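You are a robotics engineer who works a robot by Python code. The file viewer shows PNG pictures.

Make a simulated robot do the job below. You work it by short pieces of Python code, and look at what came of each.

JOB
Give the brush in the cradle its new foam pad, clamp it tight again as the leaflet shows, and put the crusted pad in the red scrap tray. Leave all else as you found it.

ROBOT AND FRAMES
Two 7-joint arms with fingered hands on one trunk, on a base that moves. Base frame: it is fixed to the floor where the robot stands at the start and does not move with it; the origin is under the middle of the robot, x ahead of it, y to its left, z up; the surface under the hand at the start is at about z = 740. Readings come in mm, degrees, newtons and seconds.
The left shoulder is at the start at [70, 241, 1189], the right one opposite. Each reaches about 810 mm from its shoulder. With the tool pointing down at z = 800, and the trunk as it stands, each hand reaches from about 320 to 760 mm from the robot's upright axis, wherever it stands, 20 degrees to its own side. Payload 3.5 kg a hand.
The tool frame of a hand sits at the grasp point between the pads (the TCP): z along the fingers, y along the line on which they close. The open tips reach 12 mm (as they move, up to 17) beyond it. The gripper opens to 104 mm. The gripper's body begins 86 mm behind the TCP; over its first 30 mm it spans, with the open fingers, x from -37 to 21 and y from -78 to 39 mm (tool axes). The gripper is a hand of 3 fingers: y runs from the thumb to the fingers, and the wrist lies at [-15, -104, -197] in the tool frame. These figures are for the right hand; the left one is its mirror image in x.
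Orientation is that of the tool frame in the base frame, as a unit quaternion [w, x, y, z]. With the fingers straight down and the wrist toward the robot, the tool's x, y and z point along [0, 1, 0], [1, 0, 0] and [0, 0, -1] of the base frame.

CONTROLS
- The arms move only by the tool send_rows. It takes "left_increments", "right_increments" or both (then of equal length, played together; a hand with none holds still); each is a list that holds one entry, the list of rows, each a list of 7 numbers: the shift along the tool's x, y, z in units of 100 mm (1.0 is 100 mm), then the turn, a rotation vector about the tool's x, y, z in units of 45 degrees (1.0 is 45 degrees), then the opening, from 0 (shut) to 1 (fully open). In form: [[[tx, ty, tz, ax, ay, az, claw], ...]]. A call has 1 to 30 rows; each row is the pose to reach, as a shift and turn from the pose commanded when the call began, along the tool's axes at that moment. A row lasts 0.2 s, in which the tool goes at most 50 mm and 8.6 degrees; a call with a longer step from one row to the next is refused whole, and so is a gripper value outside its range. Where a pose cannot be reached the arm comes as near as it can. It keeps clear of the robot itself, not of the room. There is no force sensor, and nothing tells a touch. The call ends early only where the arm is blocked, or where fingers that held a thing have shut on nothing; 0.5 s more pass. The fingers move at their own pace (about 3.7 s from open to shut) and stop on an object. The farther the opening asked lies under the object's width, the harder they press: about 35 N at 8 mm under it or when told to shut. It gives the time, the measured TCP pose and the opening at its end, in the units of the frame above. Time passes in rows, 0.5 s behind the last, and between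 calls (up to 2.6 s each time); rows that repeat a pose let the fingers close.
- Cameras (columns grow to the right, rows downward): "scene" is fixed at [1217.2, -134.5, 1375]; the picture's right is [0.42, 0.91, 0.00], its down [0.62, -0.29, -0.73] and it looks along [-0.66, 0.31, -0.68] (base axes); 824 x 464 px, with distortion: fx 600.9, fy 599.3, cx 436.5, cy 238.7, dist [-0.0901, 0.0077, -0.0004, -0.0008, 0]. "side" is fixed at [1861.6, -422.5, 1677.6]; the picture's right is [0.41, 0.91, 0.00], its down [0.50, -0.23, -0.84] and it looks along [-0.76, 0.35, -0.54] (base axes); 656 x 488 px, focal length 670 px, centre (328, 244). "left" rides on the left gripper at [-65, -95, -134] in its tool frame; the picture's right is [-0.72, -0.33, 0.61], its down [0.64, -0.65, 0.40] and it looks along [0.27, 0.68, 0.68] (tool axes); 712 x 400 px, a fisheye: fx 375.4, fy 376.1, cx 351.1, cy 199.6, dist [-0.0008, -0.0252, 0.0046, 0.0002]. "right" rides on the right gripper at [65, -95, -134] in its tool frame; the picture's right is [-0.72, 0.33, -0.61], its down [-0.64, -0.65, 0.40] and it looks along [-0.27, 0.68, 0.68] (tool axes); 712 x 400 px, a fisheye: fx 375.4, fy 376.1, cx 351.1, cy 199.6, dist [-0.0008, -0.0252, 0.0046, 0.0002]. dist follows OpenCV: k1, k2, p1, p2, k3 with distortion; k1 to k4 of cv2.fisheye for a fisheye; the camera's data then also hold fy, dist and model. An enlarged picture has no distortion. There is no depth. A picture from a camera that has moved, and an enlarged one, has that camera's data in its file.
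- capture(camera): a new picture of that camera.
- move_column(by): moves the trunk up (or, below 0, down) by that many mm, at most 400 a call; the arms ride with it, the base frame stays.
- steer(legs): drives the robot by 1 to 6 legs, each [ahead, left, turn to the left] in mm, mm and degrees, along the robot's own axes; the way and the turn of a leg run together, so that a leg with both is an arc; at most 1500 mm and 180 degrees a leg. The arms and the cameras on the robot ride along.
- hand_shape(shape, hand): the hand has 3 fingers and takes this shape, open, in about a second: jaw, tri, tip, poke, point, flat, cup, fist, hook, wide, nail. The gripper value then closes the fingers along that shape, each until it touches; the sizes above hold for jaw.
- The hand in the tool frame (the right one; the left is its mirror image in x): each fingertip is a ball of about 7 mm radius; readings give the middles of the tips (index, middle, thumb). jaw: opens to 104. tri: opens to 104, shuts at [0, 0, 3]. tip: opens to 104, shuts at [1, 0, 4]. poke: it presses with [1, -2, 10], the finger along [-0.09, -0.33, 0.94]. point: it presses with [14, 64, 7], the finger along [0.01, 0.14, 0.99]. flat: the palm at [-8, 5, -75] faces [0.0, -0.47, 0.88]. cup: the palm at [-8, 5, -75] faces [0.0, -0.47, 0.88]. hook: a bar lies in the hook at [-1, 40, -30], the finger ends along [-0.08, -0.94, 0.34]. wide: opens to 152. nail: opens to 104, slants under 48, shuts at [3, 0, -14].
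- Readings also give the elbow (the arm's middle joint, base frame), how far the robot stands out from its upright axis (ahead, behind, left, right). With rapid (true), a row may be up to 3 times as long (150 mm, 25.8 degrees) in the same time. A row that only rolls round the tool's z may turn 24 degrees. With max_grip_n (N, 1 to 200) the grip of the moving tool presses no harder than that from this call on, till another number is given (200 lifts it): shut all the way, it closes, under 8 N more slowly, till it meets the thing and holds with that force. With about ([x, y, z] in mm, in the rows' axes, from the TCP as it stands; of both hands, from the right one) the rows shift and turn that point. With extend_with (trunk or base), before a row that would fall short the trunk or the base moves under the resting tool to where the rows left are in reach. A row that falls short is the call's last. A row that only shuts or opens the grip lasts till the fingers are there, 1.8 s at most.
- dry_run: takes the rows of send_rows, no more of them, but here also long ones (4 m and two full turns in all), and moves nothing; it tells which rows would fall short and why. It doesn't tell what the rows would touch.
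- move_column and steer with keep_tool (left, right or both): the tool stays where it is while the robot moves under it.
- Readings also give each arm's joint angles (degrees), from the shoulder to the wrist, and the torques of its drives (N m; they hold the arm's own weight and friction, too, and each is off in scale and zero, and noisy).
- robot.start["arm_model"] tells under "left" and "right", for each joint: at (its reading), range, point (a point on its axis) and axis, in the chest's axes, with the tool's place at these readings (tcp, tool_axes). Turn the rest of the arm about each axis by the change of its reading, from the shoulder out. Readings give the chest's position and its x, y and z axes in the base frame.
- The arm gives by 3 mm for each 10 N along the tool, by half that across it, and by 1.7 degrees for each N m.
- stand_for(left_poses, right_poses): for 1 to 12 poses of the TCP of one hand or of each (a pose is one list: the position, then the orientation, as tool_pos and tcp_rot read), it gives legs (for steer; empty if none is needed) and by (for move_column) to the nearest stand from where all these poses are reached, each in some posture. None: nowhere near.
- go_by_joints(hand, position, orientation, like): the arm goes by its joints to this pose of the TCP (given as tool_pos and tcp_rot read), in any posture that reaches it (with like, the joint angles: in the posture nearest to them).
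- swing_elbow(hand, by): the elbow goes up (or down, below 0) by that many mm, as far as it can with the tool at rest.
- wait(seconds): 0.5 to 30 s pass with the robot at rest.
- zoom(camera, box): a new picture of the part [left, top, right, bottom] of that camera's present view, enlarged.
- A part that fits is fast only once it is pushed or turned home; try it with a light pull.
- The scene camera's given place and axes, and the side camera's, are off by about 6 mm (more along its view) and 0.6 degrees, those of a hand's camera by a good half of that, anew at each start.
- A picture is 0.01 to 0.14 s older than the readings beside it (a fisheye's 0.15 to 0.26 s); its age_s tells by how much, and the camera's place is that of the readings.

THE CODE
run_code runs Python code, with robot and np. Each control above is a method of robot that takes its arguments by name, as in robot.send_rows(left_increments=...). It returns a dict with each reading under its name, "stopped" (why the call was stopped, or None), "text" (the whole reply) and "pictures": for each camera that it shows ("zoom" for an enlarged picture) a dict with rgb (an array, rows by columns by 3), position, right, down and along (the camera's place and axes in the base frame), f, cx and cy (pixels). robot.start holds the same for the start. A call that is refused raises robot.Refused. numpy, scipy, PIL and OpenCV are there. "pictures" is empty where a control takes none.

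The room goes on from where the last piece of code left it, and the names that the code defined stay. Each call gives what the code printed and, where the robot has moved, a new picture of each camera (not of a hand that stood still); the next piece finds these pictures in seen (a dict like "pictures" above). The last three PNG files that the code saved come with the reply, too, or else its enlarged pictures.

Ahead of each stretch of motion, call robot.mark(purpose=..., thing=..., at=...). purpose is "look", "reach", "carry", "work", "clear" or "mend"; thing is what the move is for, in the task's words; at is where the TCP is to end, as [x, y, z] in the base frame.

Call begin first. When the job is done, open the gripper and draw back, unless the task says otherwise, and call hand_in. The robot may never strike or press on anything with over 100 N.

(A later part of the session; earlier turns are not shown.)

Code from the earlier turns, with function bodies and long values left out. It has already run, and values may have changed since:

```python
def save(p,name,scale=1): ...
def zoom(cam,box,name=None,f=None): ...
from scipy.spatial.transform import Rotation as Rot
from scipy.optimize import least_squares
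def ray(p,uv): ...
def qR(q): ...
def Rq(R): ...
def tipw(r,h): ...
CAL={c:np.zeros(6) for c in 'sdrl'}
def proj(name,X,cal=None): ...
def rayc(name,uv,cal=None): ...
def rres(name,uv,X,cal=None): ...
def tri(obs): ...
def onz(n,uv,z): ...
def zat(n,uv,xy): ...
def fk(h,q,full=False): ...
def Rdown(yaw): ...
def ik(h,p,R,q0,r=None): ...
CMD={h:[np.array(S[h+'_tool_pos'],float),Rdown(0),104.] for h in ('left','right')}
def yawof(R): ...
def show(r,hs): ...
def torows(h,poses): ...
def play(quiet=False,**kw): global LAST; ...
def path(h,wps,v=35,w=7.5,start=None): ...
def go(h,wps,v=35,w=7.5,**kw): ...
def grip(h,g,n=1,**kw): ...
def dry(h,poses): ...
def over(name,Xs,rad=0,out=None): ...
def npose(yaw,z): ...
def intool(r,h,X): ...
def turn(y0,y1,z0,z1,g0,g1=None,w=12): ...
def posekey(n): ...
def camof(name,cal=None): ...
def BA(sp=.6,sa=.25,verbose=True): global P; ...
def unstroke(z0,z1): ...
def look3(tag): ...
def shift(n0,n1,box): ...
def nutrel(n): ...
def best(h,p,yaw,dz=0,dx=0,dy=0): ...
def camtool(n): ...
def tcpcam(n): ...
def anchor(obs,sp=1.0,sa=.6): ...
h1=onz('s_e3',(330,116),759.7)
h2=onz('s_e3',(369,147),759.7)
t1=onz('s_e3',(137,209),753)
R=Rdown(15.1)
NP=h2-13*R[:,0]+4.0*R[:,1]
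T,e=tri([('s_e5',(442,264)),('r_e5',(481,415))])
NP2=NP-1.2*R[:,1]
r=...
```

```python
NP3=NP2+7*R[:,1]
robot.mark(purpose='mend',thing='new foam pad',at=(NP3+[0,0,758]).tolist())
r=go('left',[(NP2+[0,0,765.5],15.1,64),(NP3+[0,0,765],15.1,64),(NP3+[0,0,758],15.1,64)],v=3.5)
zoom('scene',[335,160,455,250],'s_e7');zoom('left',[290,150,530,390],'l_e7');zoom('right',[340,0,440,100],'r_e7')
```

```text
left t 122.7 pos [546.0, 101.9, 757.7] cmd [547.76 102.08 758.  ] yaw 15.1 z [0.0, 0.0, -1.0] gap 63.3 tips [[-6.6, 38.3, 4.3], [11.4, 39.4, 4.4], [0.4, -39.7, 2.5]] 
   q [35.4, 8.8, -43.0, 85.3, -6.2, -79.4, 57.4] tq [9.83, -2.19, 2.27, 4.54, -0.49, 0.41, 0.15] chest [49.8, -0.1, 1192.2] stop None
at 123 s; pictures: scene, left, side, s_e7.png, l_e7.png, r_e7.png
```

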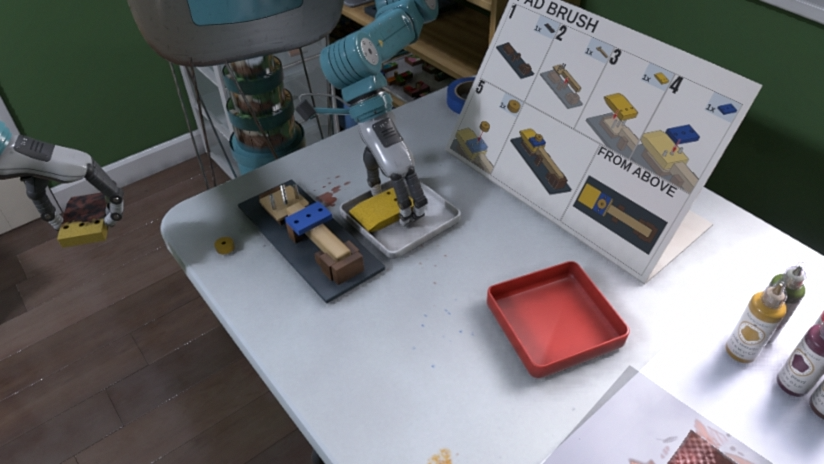

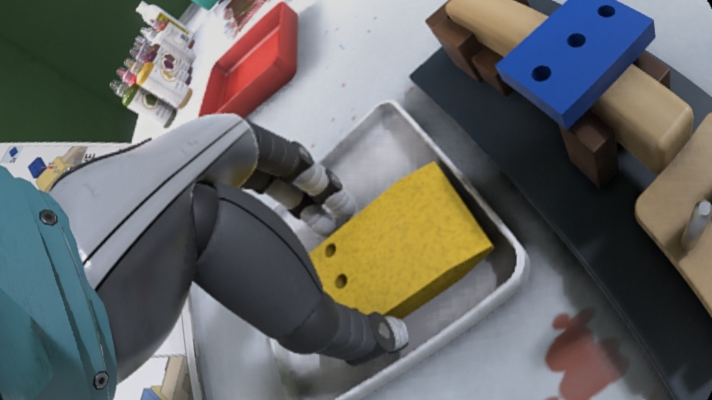

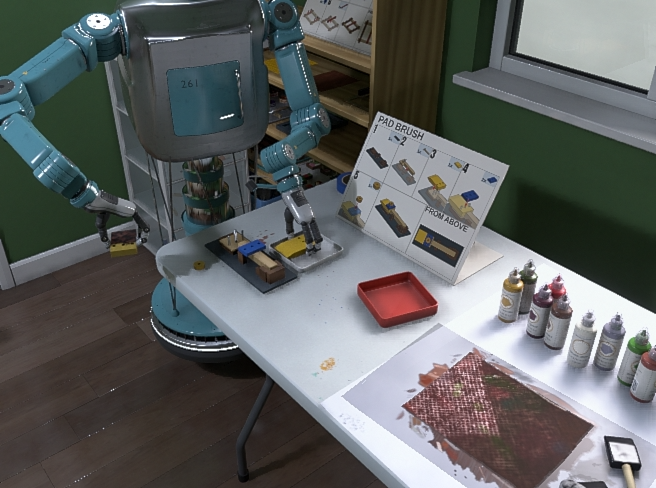

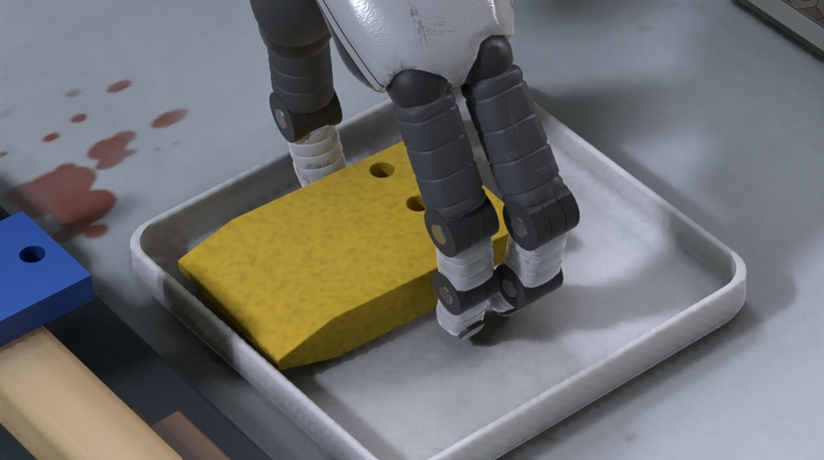

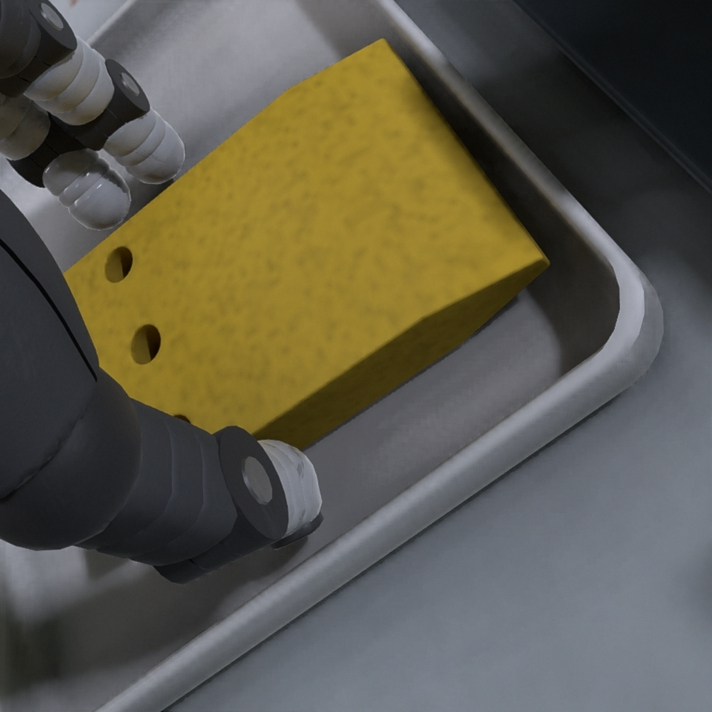

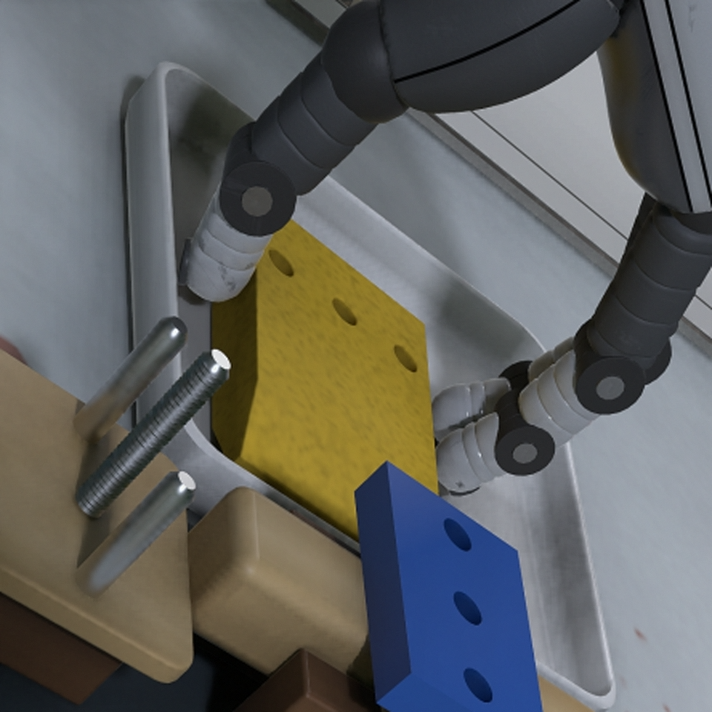

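```python
robot.mark(purpose='reach',thing='new foam pad',at=CMD['left'][0].tolist())
r=grip('left',42,max_grip_n=12)
zoom('left',[290,150,530,390],'l_e8')
U=np.array([np.cos(np.radians(15.3)),np.sin(np.radians(15.3)),0]);V=np.array([-U[1],U[0],0])
TP=P['e_st']-13*U-1.5*V;TP[2]=0
if 46<r['left_finger_gap']<57:
    robot.mark(purpose='carry',thing='new foam pad',at=(TP+[0,0,788]).tolist())
    p=CMD['left'][0]
    r=go('left',[(p+[-.5,2,22],15.1,None),([538,92,832],2,None),([505,10,848],-48,None),(TP+[0,2,843],-73,None),(TP+[0,0,829],-74.7,None)],v=18)
zoom('scene',[232,130,332,225],'s_f1');zoom('left',[290,170,450,330],'l_f1');zoom('right',[340,0,440,100],'r_f1')
```

```text
left t 123.8 pos [546.0, 101.5, 757.9] cmd [547.76 102.08 758.  ] yaw 15.1 z [0.003, -0.002, -1.0] gap 50.7 tips [[-5.1, 32.1, 4.3], [10.9, 33.0, 3.9], [0.0, -33.7, 2.5]] 
   q [35.4, 8.7, -43.0, 85.4, -6.2, -79.4, 57.4] tq [10.27, -1.49, 2.29, 4.3, -0.39, 0.35, 0.12] chest [49.8, -0.1, 1192.3] stop None
left t 127.8 pos [483.1, -51.6, 829.9] cmd [482.97 -52.38 829.  ] yaw -74.8 z [-0.002, -0.0, -1.0] gap 49.8 tips [[-5.6, 31.0, 4.2], [10.7, 32.0, 4.0], [0.0, -33.7, 2.5]] 
   q [51.1, 8.2, -53.2, 83.4, 53.0, -69.7, -23.1] tq [11.18, -1.78, 3.47, 4.28, 0.25, 0.55, 0.12] chest [49.8, -0.1, 1192.2] stop None
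at 128 s; pictures: scene, left, side, s_f1.png, l_f1.png, r_f1.png
```

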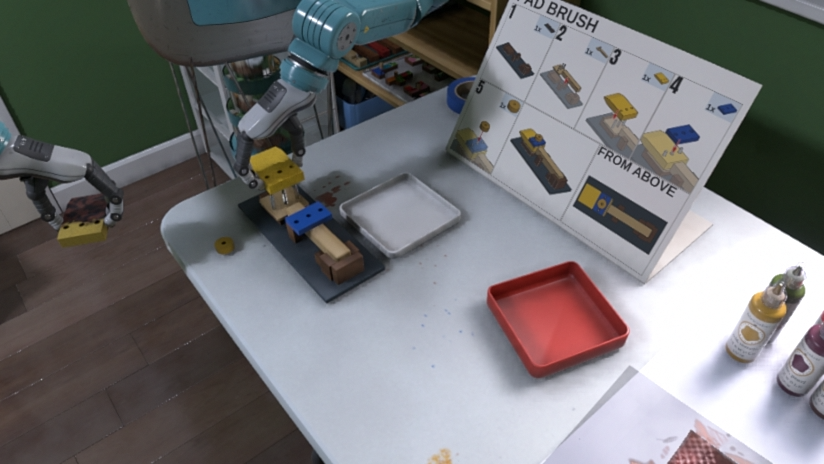

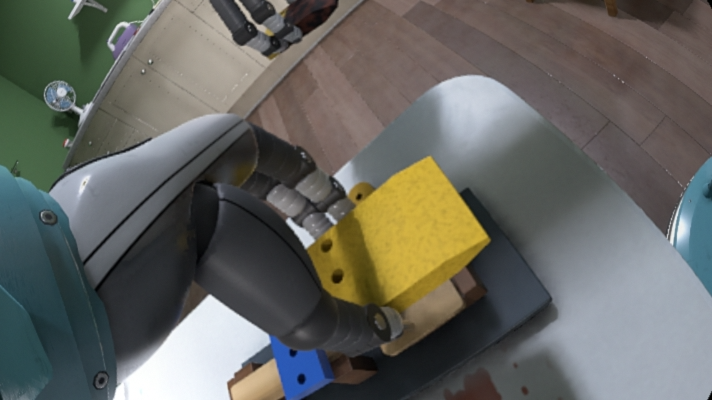

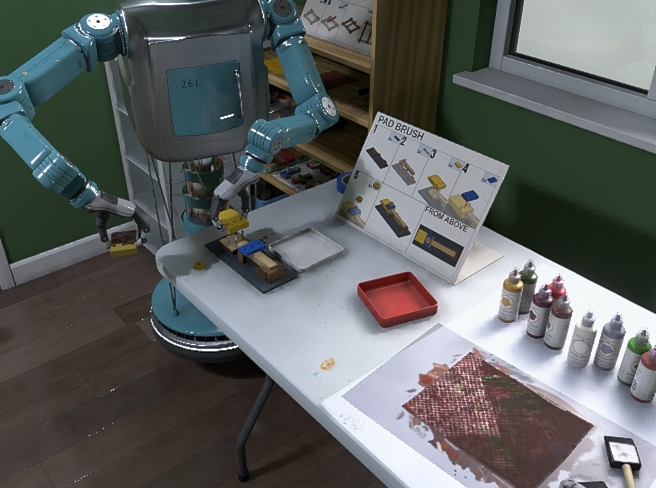

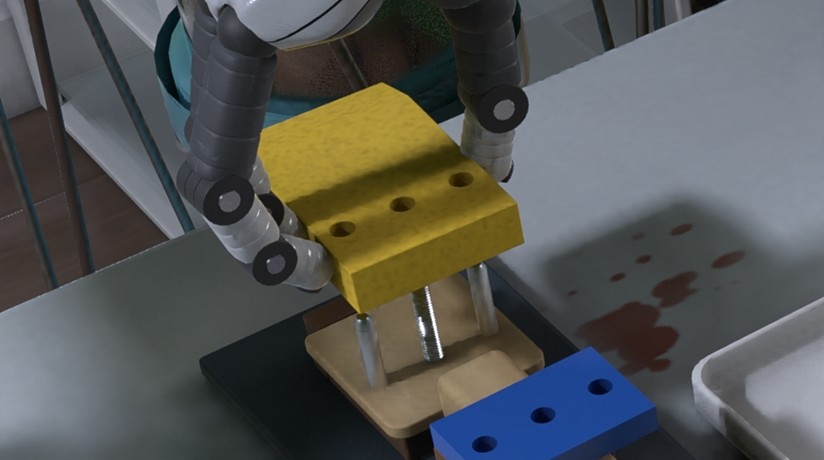

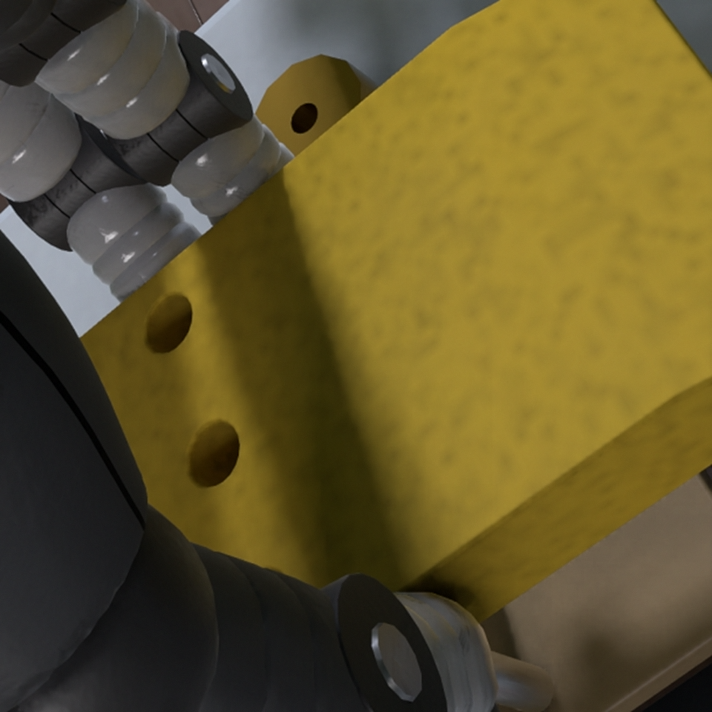

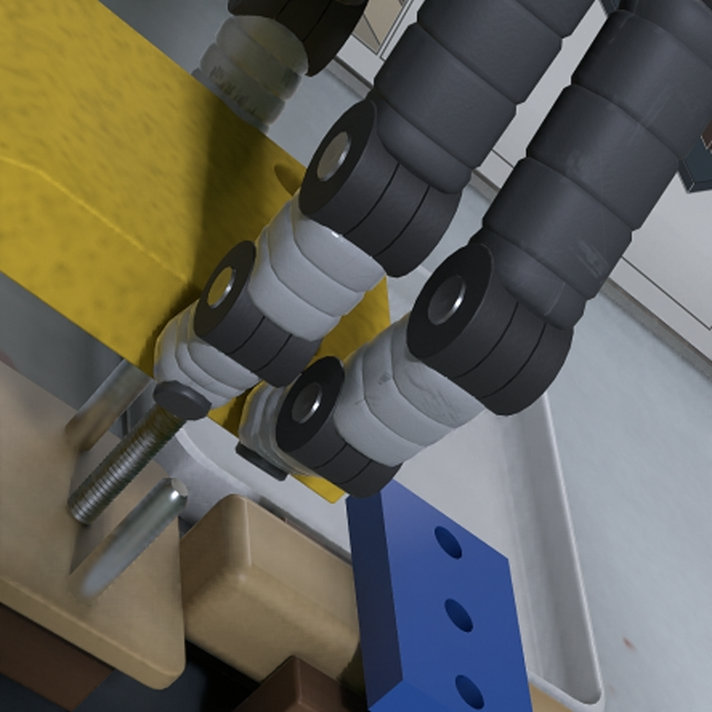

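```python
zoom('left',[270,140,560,400],'l_f2');zoom('right',[280,0,440,180],'r_f2');zoom('side',[200,200,280,260],'d_f1')
```

```text
at 128 s; pictures: l_f2.png, r_f2.png, d_f1.png
```

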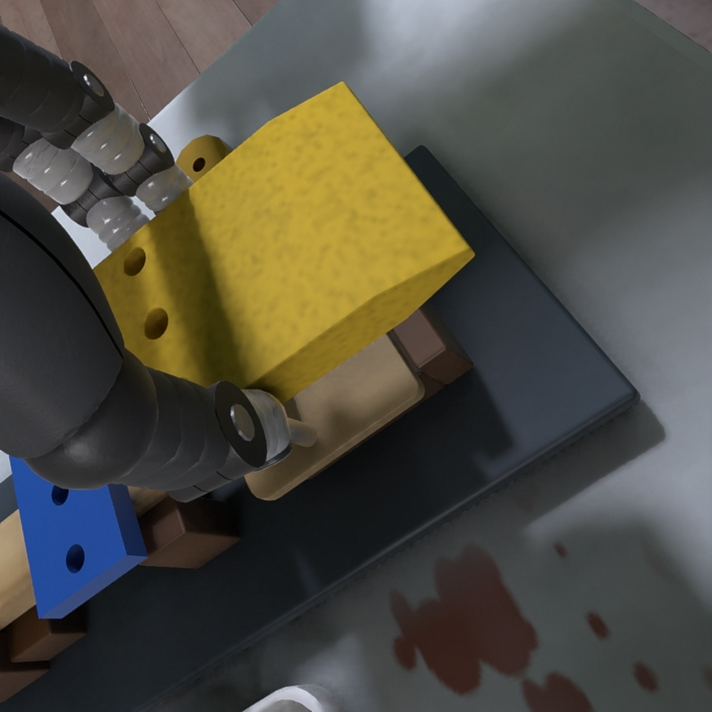

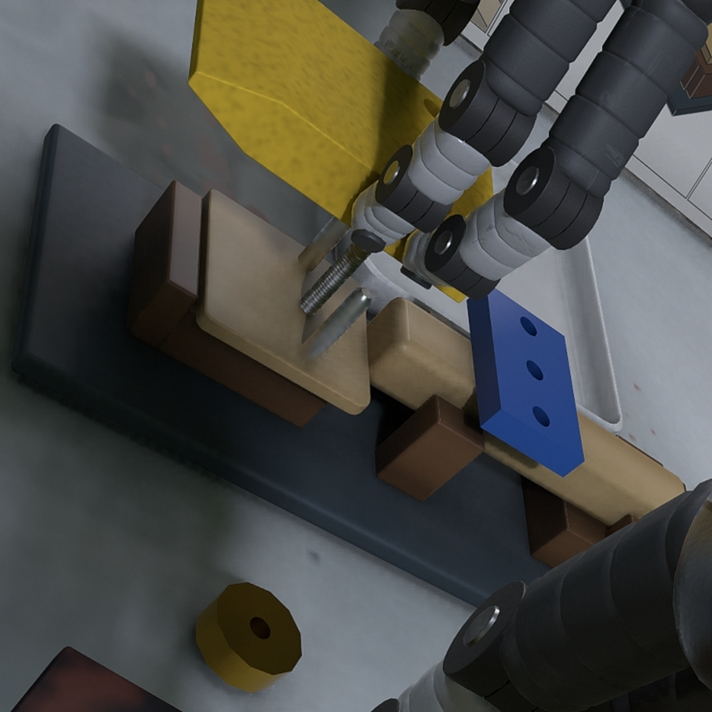

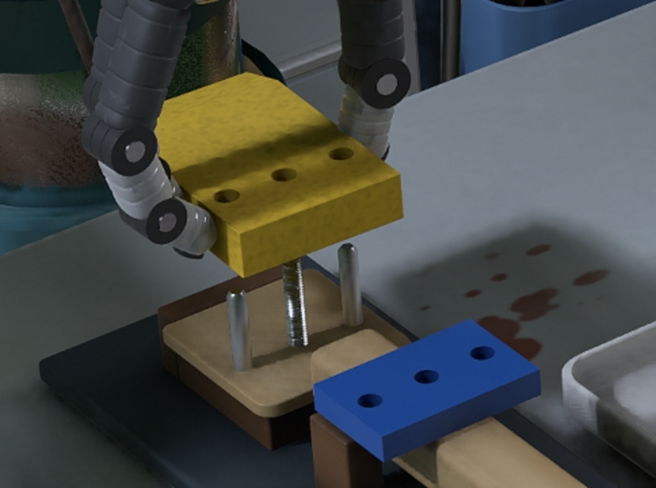

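```python
anchor([('l_f1',(304,118),P['nut_t']),('l_f2',(75,558.5),P['e_h1']),('l_f2',(644,677),P['dot2']*0+onz('s_head',(705,145),740.2)),('l_f2',(597,625),onz('s_head',(672,167),740.2))][:2]+[('l_f2',(644,677),onz('s_head',(753,106),740.2)),('l_f2',(597,625),onz('s_head',(705,145),740.2))],sp=1.5)
anchor([('r_f1',(179,488),P['e_pR']),('r_f1',(448,542),P['e_h1']),('r_f1',(469,692),P['e_h3']),('r_f2',(260,628),P['nut_t']),('r_f2',(314,556),P['dot'])])
def fitpose(obs,x0):
    def f(x):
        Q=Rot.from_euler('ZYX',x[3:],degrees=True).as_matrix()
        return np.concatenate([rres(n,uv,x[:3]+Q@np.array(m,float))*(.4 if n[0]=='d' else 1) for n,uv,m in obs])
    s=least_squares(f,np.array(x0,float));print('pose',s.x,np.linalg.norm(s.fun.reshape(-1,3),axis=1));return s.x
obs=[('s_f1',(461,179.5),(0,20,0)),('s_f1',(402,204.5),(0,0,0)),('s_f1',(342,229.5),(0,-20,0)),('l_f1',(214,453),(0,0,0)),('l_f1',(169,323),(0,-20,0)),
('d_f1',(341,154),(0,20,0)),('d_f1',(284,175),(0,0,0)),('d_f1',(227,196.5),(0,-20,0)),
('s_f1',(517,203),(21,28,0)),('s_f1',(352,275),(21,-28,0)),('s_f1',(524,242),(21,28,-16)),('s_f1',(361,315),(21,-28,-16)),('r_f1',(336,503),(21,-28,-16)),
('l_f2',(343,82),(-70,-28,-6.6)),('l_f2',(471,251),(-70,28,-6.6)),('s_f1',(384,83),(-70,28,-6.6)),('r_f2',(196,72),(-70,-28,-6.6))]
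x=fitpose(obs,[495,-47,831,15,0,0])
print(tri([('s_f1',(402,204.5)),('l_f1',(214,453))]),P['e_st'],np.degrees(np.arctan2(*(P['e_pL']-P['e_pR'])[1::-1]))-90)
print(proj('d_f1',P['e_pL']),proj('d_f1',P['e_pR']),proj('s_f1',P['e_pR']))
```

```text
anchor [-15.78   6.48  14.     1.53  -1.98  -0.08] [4.38, 6.23, 6.3, 1.82]
anchor [ 0.35 -0.98  0.37 -0.29 -0.39  0.1 ] [0.44, 0.07, 0.22, 0.2, 0.34]
pose [489.2  -47.24 829.57  13.59  -0.59  -2.43] [0.11 1.03 1.78 1.91 2.15 0.17 0.25 0.6  0.2  2.4  0.96 1.81 4.16 6.48 6.63 1.15 4.13]
(array([491.28, -47.92, 829.99]), array([0.16, 0.16])) [495.11 -47.5  809.74] 15.335634027791912
[350.73 244.73] [238.87 289.32] [364.86 314.58]
at 128 s; pictures: none, as the robot has not moved
```

```python
for n in ('l_f1','l_f2'): CAL.pop(posekey(n),None)
spots={k:onz('s_head',uv,740.2) for k,uv in {'a':(753,106),'b':(705,145),'c':(672,167),'d':(615,188),'e':(698,115)}.items()}
for k,X in spots.items(): print(k,X,proj('l_f2',X))
print(proj('l_f1',P['nut_t']),proj('l_f2',P['e_h1']))
anchor([('l_f1',(304,118),P['nut_t']),('l_f2',(75,558.5),P['e_h1']),('l_f2',(644,677),spots['b']),('l_f2',(597,625),spots['c']),('l_f2',(560,550),spots['d'])],sp=1.5)
x=fitpose(obs,[495,-47,831,15,0,0])
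print(tri([('s_f1',(402,204.5)),('l_f1',(214,453))]))
```

```text
a [424.7   53.37 740.2 ] [741.78 755.99]
b [435.82  35.99 740.2 ] [644.64 665.02]
c [441.32  24.91 740.2 ] [597.94 613.74]
d [443.7    8.18 740.2 ] [558.52 540.13]
e [422.37  38.23 740.2 ] [714.26 667.69]
[300.53 105.94] [ 75.63 552.71]
anchor [-0.62 -1.28  0.91 -0.43  0.17  0.15] [0.09, 0.09, 0.12, 0.21, 0.34]
pose [493.74 -47.68 832.12  13.21  -0.15  -0.03] [0.33 0.51 0.57 0.38 0.46 0.25 0.25 0.26 0.5  0.69 0.91 0.18 1.37 0.5  0.22 0.43 0.83]
(array([493.94, -47.8 , 831.74]), array([0.31, 0.31]))
at 128 s; pictures: none, as the robot has not moved
```

```python
def corrected(h,cur,tgt,dyaw):
    p,R,_=CMD[h];Q=Rot.from_euler('z',dyaw,degrees=True).as_matrix();c=np.array([*cur[:2],0]);t=np.array([*tgt[:2],0])
    return t+Q@(p-c),Q@R
p,R=corrected('left',[493.85,-47.75],P['e_st'],2.1)
r=go('left',[(p+[0,0,-3],R,None),(p+[0,0,-14],R,None)],v=3,w=1.5)
zoom('scene',[232,150,332,225],'s_f3');zoom('left',[270,140,560,400],'l_f3');zoom('side',[200,200,280,260],'d_f3')
```

```text
left t 129.7 pos [484.8, -53.8, 815.4] cmd [484.4  -52.52 815.  ] yaw -72.5 z [0.0, 0.0, -1.0] gap 49.8 tips [[-5.6, 31.0, 4.2], [10.7, 32.0, 4.0], [0.0, -33.7, 2.5]] 
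   q [49.7, 7.9, -53.5, 82.2, 50.8, -67.6, -21.9] tq [11.16, -2.85, 3.54, 3.92, 0.28, 0.57, 0.11] chest [49.8, -0.1, 1192.2] stop None
at 130 s; pictures: scene, left, side, s_f3.png, l_f3.png, d_f3.png
```

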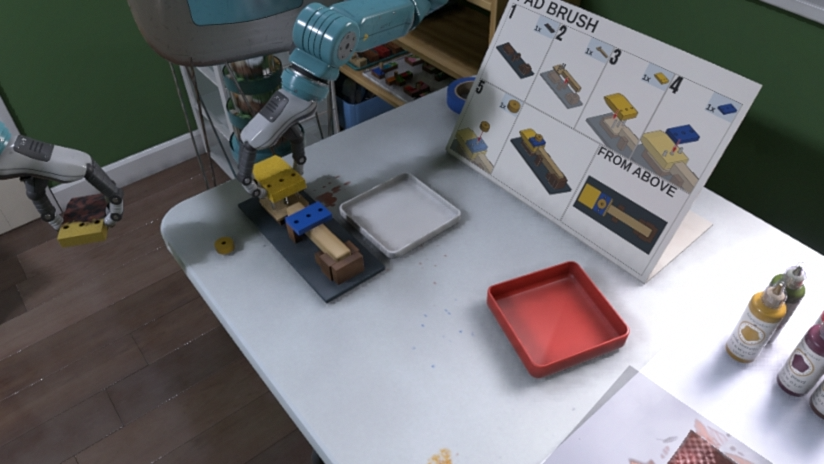

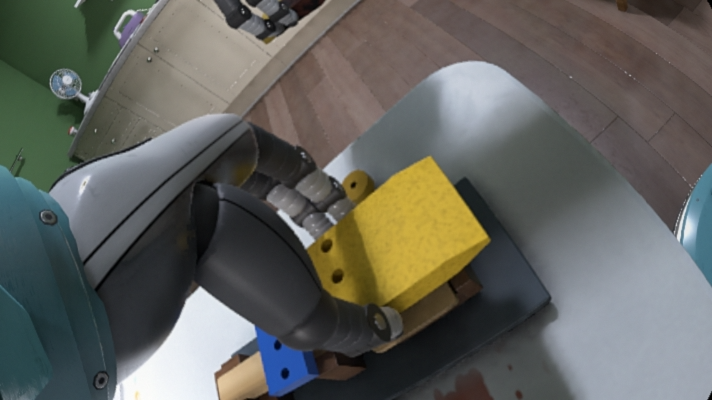

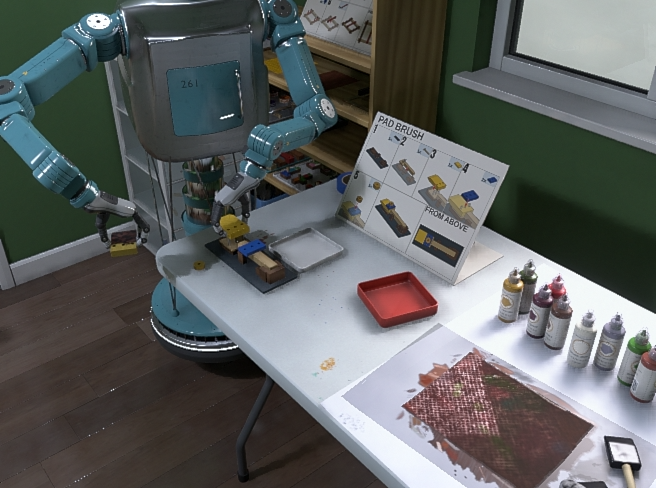

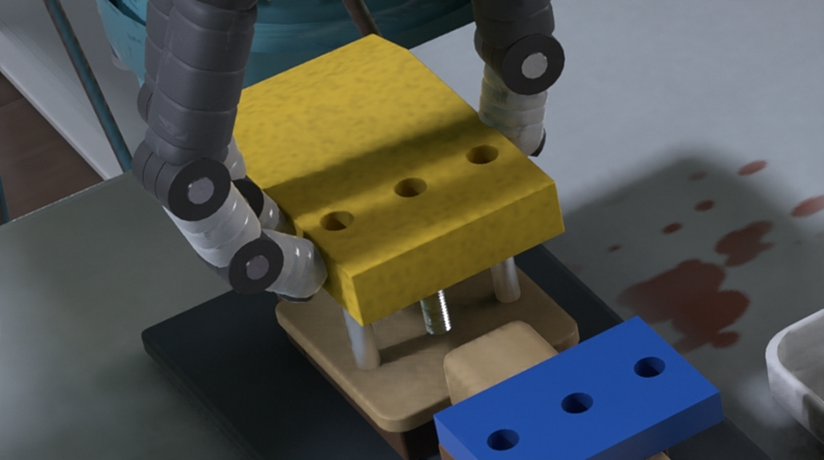

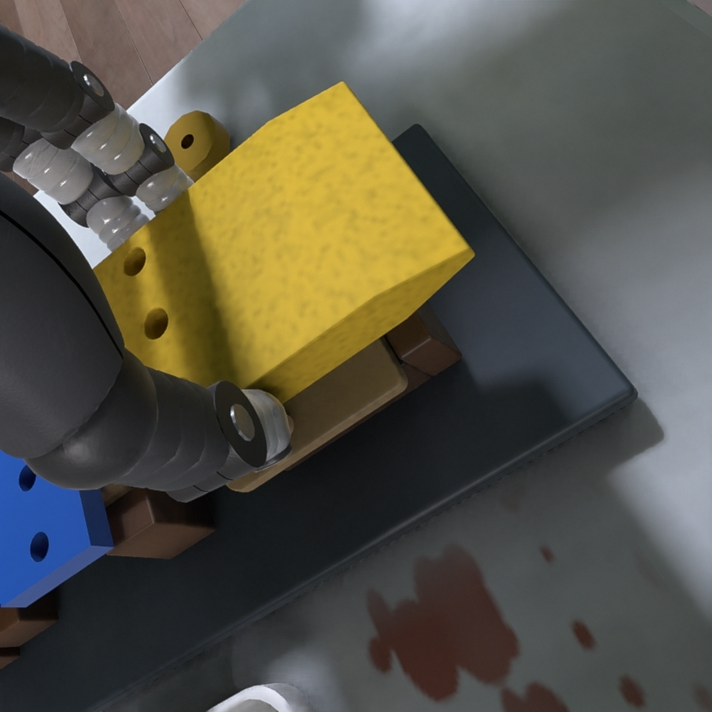

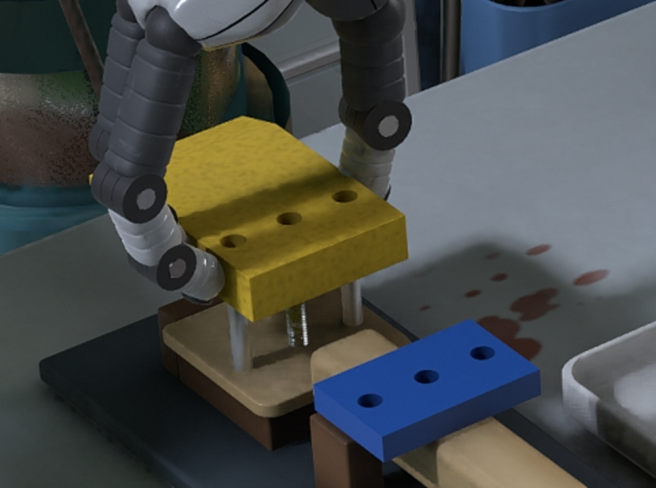

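```python
a=onz('s_f3',(482.5,154.5),817.7);b=onz('s_f3',(410,187.5),817.7);c=onz('s_f3',(337,221),817.7);yw=np.degrees(np.arctan2(*(a-c)[1::-1]))-90;print(a,b,c,yw)
if abs(yw-15.3)<2:
    p=CMD['left'][0].copy();p[2]=786.2
    r=go('left',[(p,None,None)],v=4.5)
zoom('scene',[232,150,332,225],'s_f4');zoom('left',[270,140,560,400],'l_f4');zoom('side',[200,215,280,265],'d_f4')
```

```text
[490.36 -28.79 817.7 ] [495.89 -48.18 817.7 ] [501.44 -67.32 817.7 ] 16.034020837947168
left t 131.8 pos [484.1, -52.5, 786.2] cmd [484.4  -52.52 786.2 ] yaw -72.5 z [0.0, 0.0, -1.0] gap 49.8 tips [[-5.6, 31.0, 4.2], [10.7, 32.0, 4.0], [0.0, -33.7, 2.5]] 
   q [47.9, 7.3, -54.2, 78.4, 50.4, -63.8, -24.7] tq [10.88, -2.86, 3.38, 4.22, 0.29, 0.52, 0.09] chest [49.8, -0.1, 1192.3] stop None
at 132 s; pictures: scene, left, side, s_f4.png, l_f4.png, d_f4.png
```

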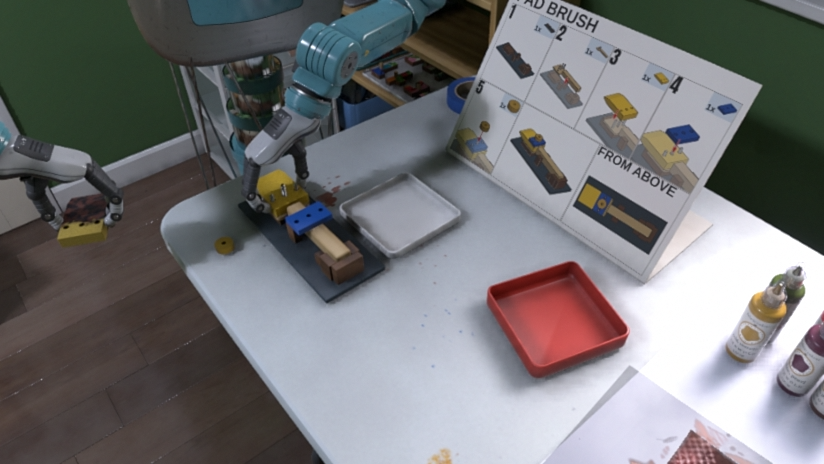

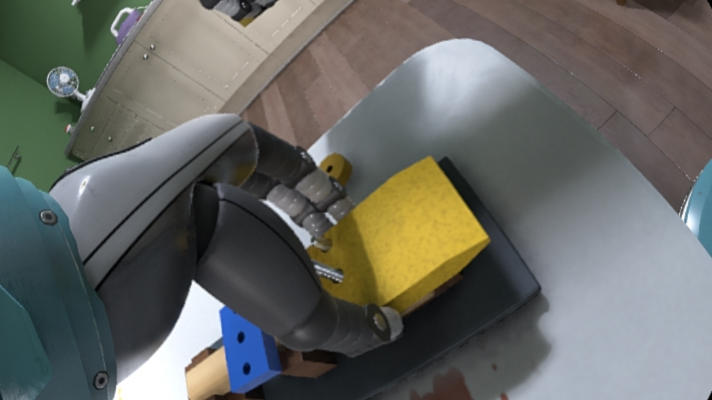

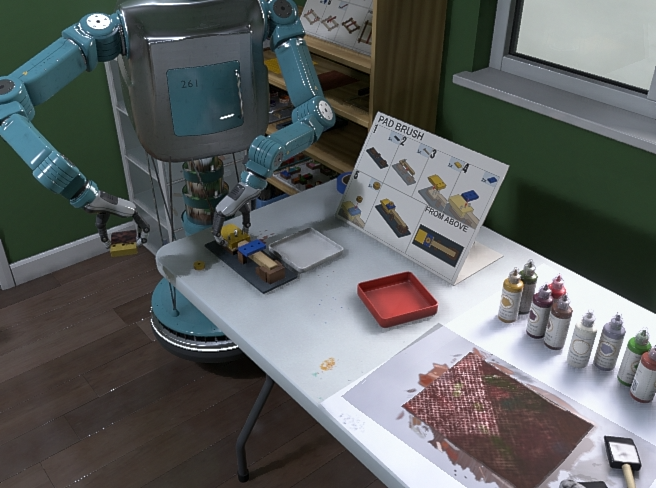

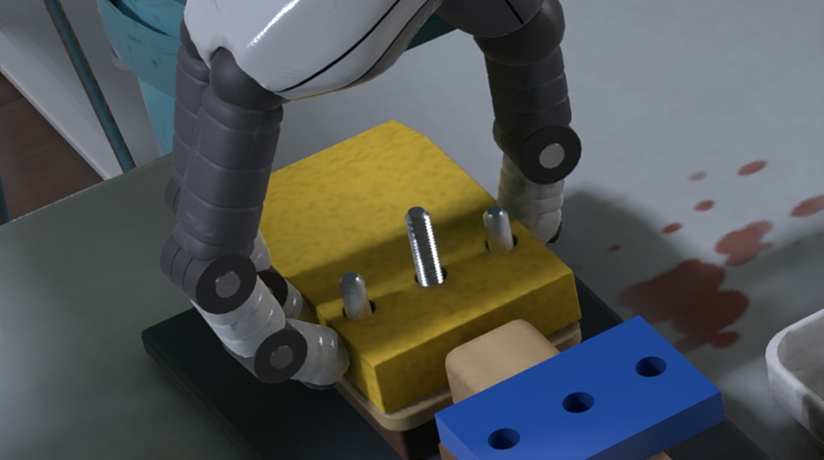

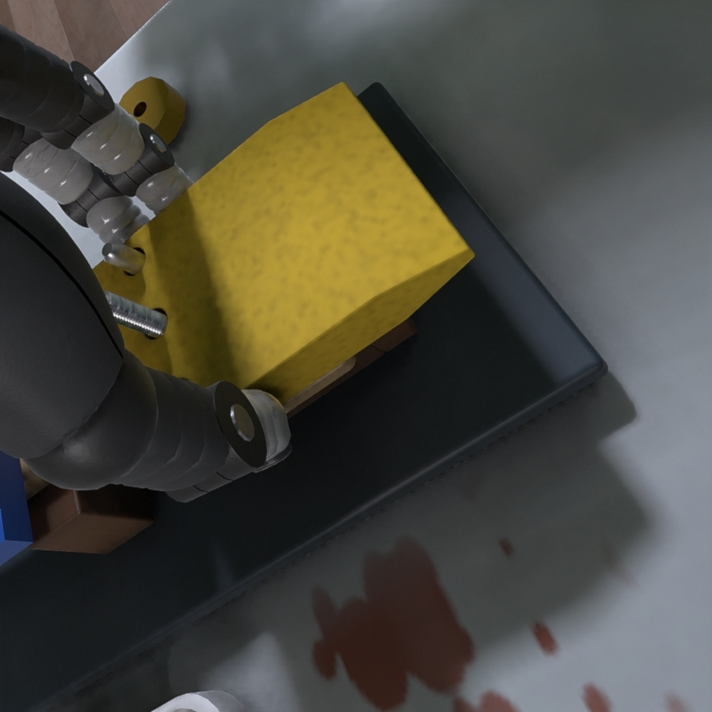

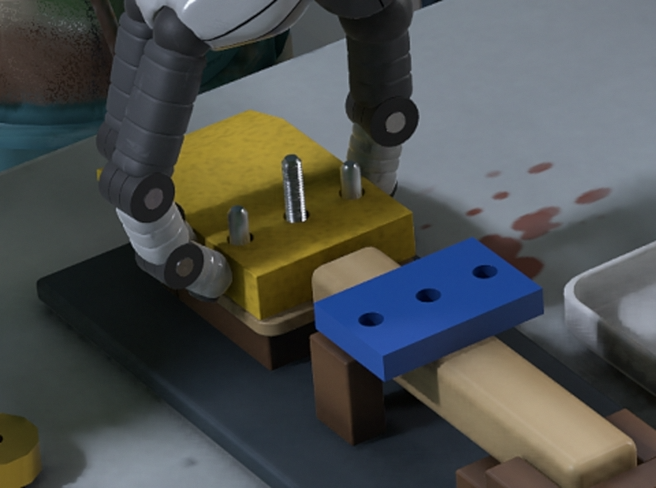

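```python
p,R,g=CMD['left']
robot.mark(purpose='work',thing='new foam pad (press home)',at=(p+[0,0,-1.6]).tolist())
r=play(left=[(p+[0,0,-1.6],R,g)])
zoom('scene',[232,150,332,225],'s_f5');print(shift('s_f4','s_f5',(480,200,580,320)))
PH2=np.array([564.5,-29.6,796.3])
robot.mark(purpose='reach',thing='blue clamp plate',at=PH2.tolist())
p,R,g=CMD['left']
r=play(left=[(p,R,74)]+path('left',[(p+[14,4,15],-74,74),(PH2+[-14,-4,6],-74.6,74),(PH2,-74.6,70)],v=16,start=[p,R,74]))
zoom('scene',[232,150,352,240],'s_g1');zoom('left',[290,120,530,360],'l_g1');print(tipw(r,'left'))
```

```text
left t 132.3 pos [484.2, -52.6, 785.8] cmd [484.4  -52.52 784.6 ] yaw -72.5 z [0.0, 0.0, -1.0] gap 49.8 tips [[-5.6, 31.0, 4.2], [10.7, 32.0, 4.0], [0.0, -33.7, 2.5]] 
   q [47.9, 7.3, -54.2, 78.3, 50.4, -63.7, -24.8] tq [10.41, -2.49, 3.0, 3.27, 0.22, 0.42, 0.04] chest [49.7, 0.0, 1192.3] stop None
(0, 1, 0.99)
left t 135.6 pos [563.8, -30.2, 796.2] cmd [564.5 -29.6 796.3] yaw -74.8 z [-0.002, -0.0, -1.0] gap 69.7 tips [[-6.2, 41.9, 4.3], [11.8, 41.5, 4.1], [0.2, -41.4, 2.8]] 
   q [58.9, 1.2, -49.4, 52.5, 61.9, -62.5, -44.7] tq [13.16, -1.66, 2.79, 4.2, 0.36, 0.4, 0.15] chest [49.8, -0.1, 1192.3] stop None
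[[568.78 -72.26 791.9 ]
 [586.04 -67.17 792.07]
 [553.15   9.81 793.41]]
at 136 s; pictures: scene, left, side, s_f5.png, s_g1.png, l_g1.png
```

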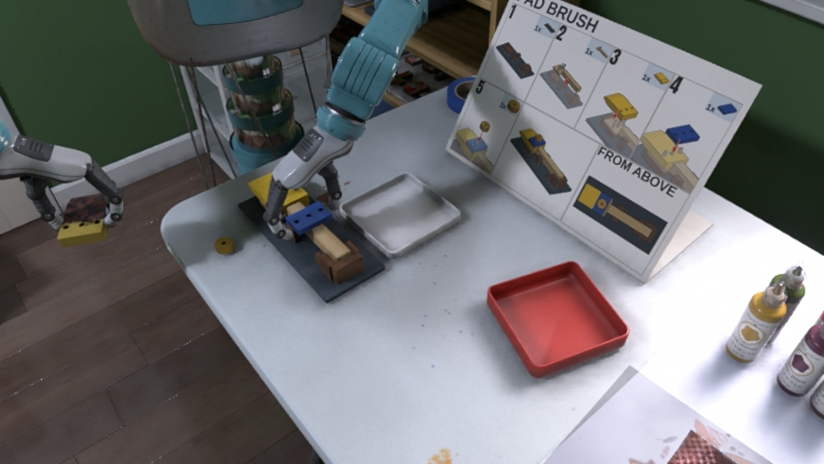

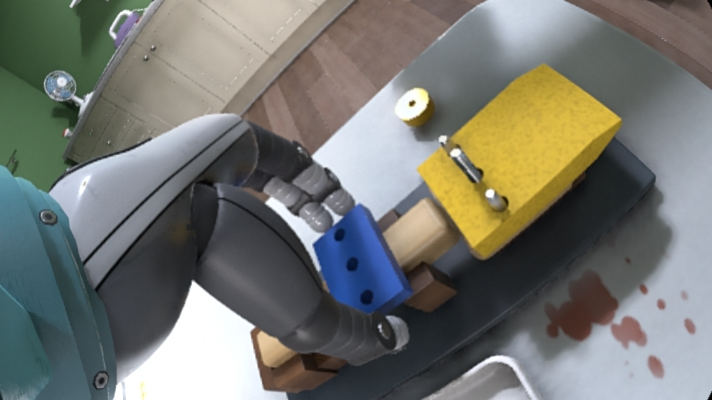

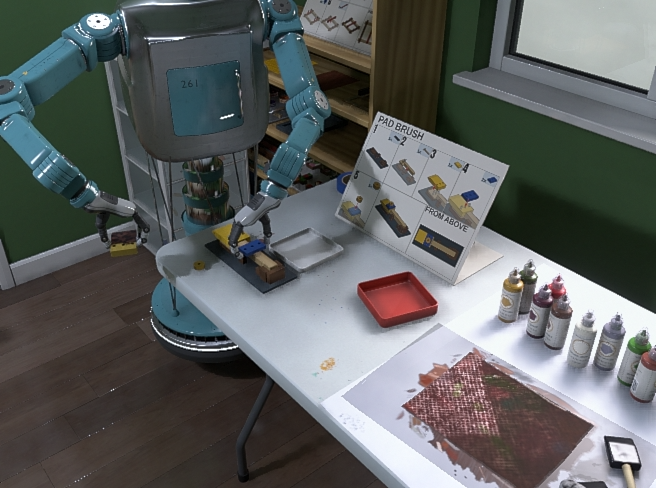

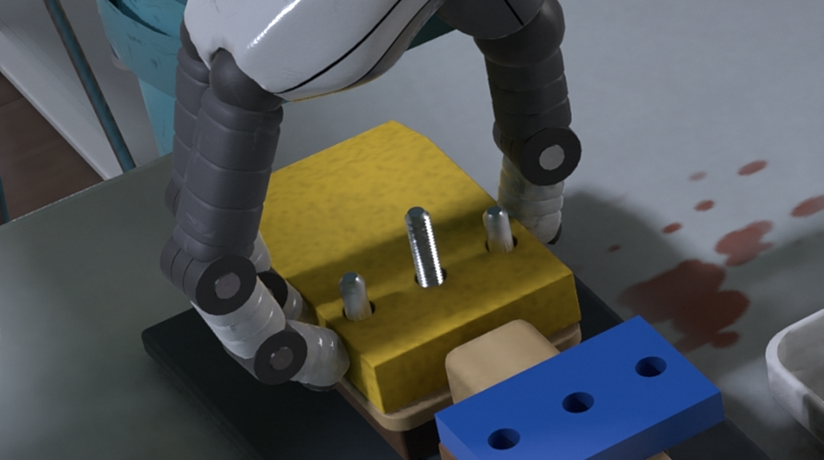

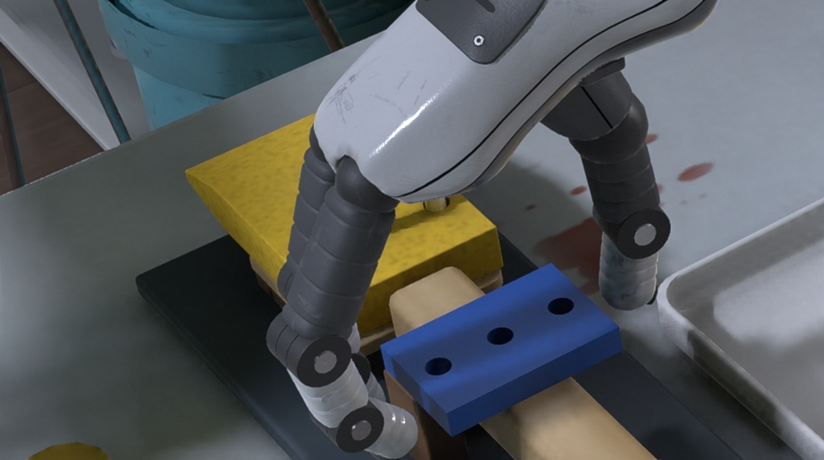

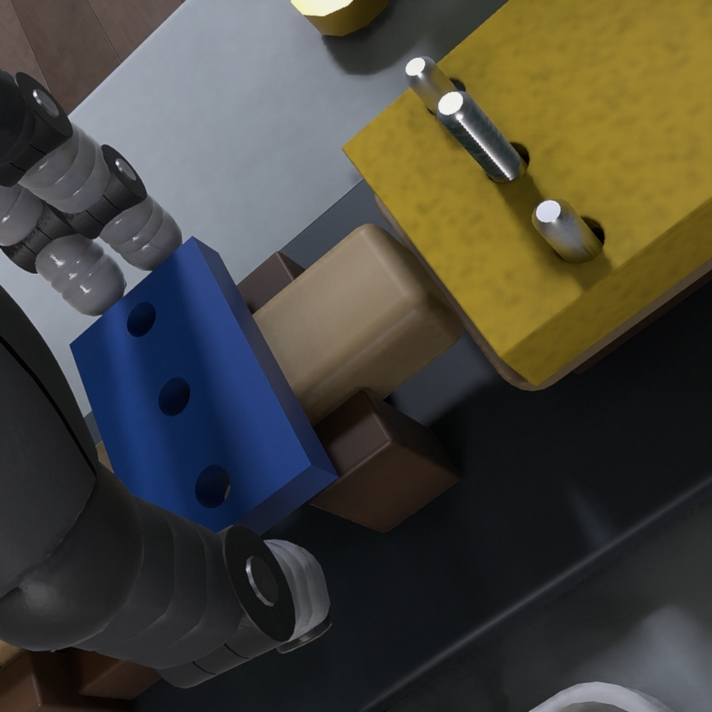

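```python
anchor([('l_g1',(213.5,486),P['e_h1']),('l_g1',(174,396.5),P['e_h2']),('l_g1',(141,319.5),P['e_h3']),('l_g1',(450.5,103),P['e_st']),('l_g1',(548,211),P['e_pL']),('l_g1',(415.5,66.5),P['e_pR'])])
r=grip('left',44,max_grip_n=9)
TP=P['e_st']+[0.3,-1.3,0];TP[2]=0
if 47<r['left_finger_gap']<57:
    robot.mark(purpose='carry',thing='blue clamp plate',at=(TP+[0,0,797]).tolist())
    p=CMD['left'][0]
    r=go('left',[(p+[-4,-1,22],None,None),(TP+[35,10,831],None,None),(TP+[3,1,830],None,None),(TP+[0,0,821],None,None)],v=15)
zoom('scene',[232,150,332,225],'s_g2');zoom('left',[300,140,560,400],'l_g2');zoom('side',[200,200,280,260],'d_g2')
```

```text
anchor [-1.68 -1.03 -0.93 -0.17 -0.14 -0.16] [0.06, 0.15, 0.12, 0.05, 0.14, 0.16]
left t 136.8 pos [563.8, -29.7, 795.9] cmd [564.5 -29.6 796.3] yaw -74.7 z [-0.002, 0.002, -1.0] gap 51.8 tips [[-6.5, 32.6, 3.8], [10.4, 34.2, 3.0], [0.5, -33.2, 2.8]] 
   q [58.8, 1.3, -49.4, 52.6, 61.8, -62.5, -44.6] tq [13.53, -2.2, 2.94, 3.77, 0.48, 0.37, 0.13] chest [49.8, -0.1, 1192.2] stop None
left t 139.0 pos [496.6, -49.2, 823.0] cmd [495.41 -48.8  821.  ] yaw -74.7 z [-0.002, -0.0, -1.0] gap 50.8 tips [[-6.5, 32.6, 3.8], [11.2, 32.9, 3.3], [0.5, -33.2, 2.8]] 
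   q [52.6, 8.1, -54.0, 79.3, 55.1, -67.5, -25.3] tq [11.94, -1.86, 3.74, 3.66, 0.38, 0.51, 0.08] chest [49.9, -0.1, 1192.1] stop None
at 139 s; pictures: scene, left, side, s_g2.png, l_g2.png, d_g2.png
```

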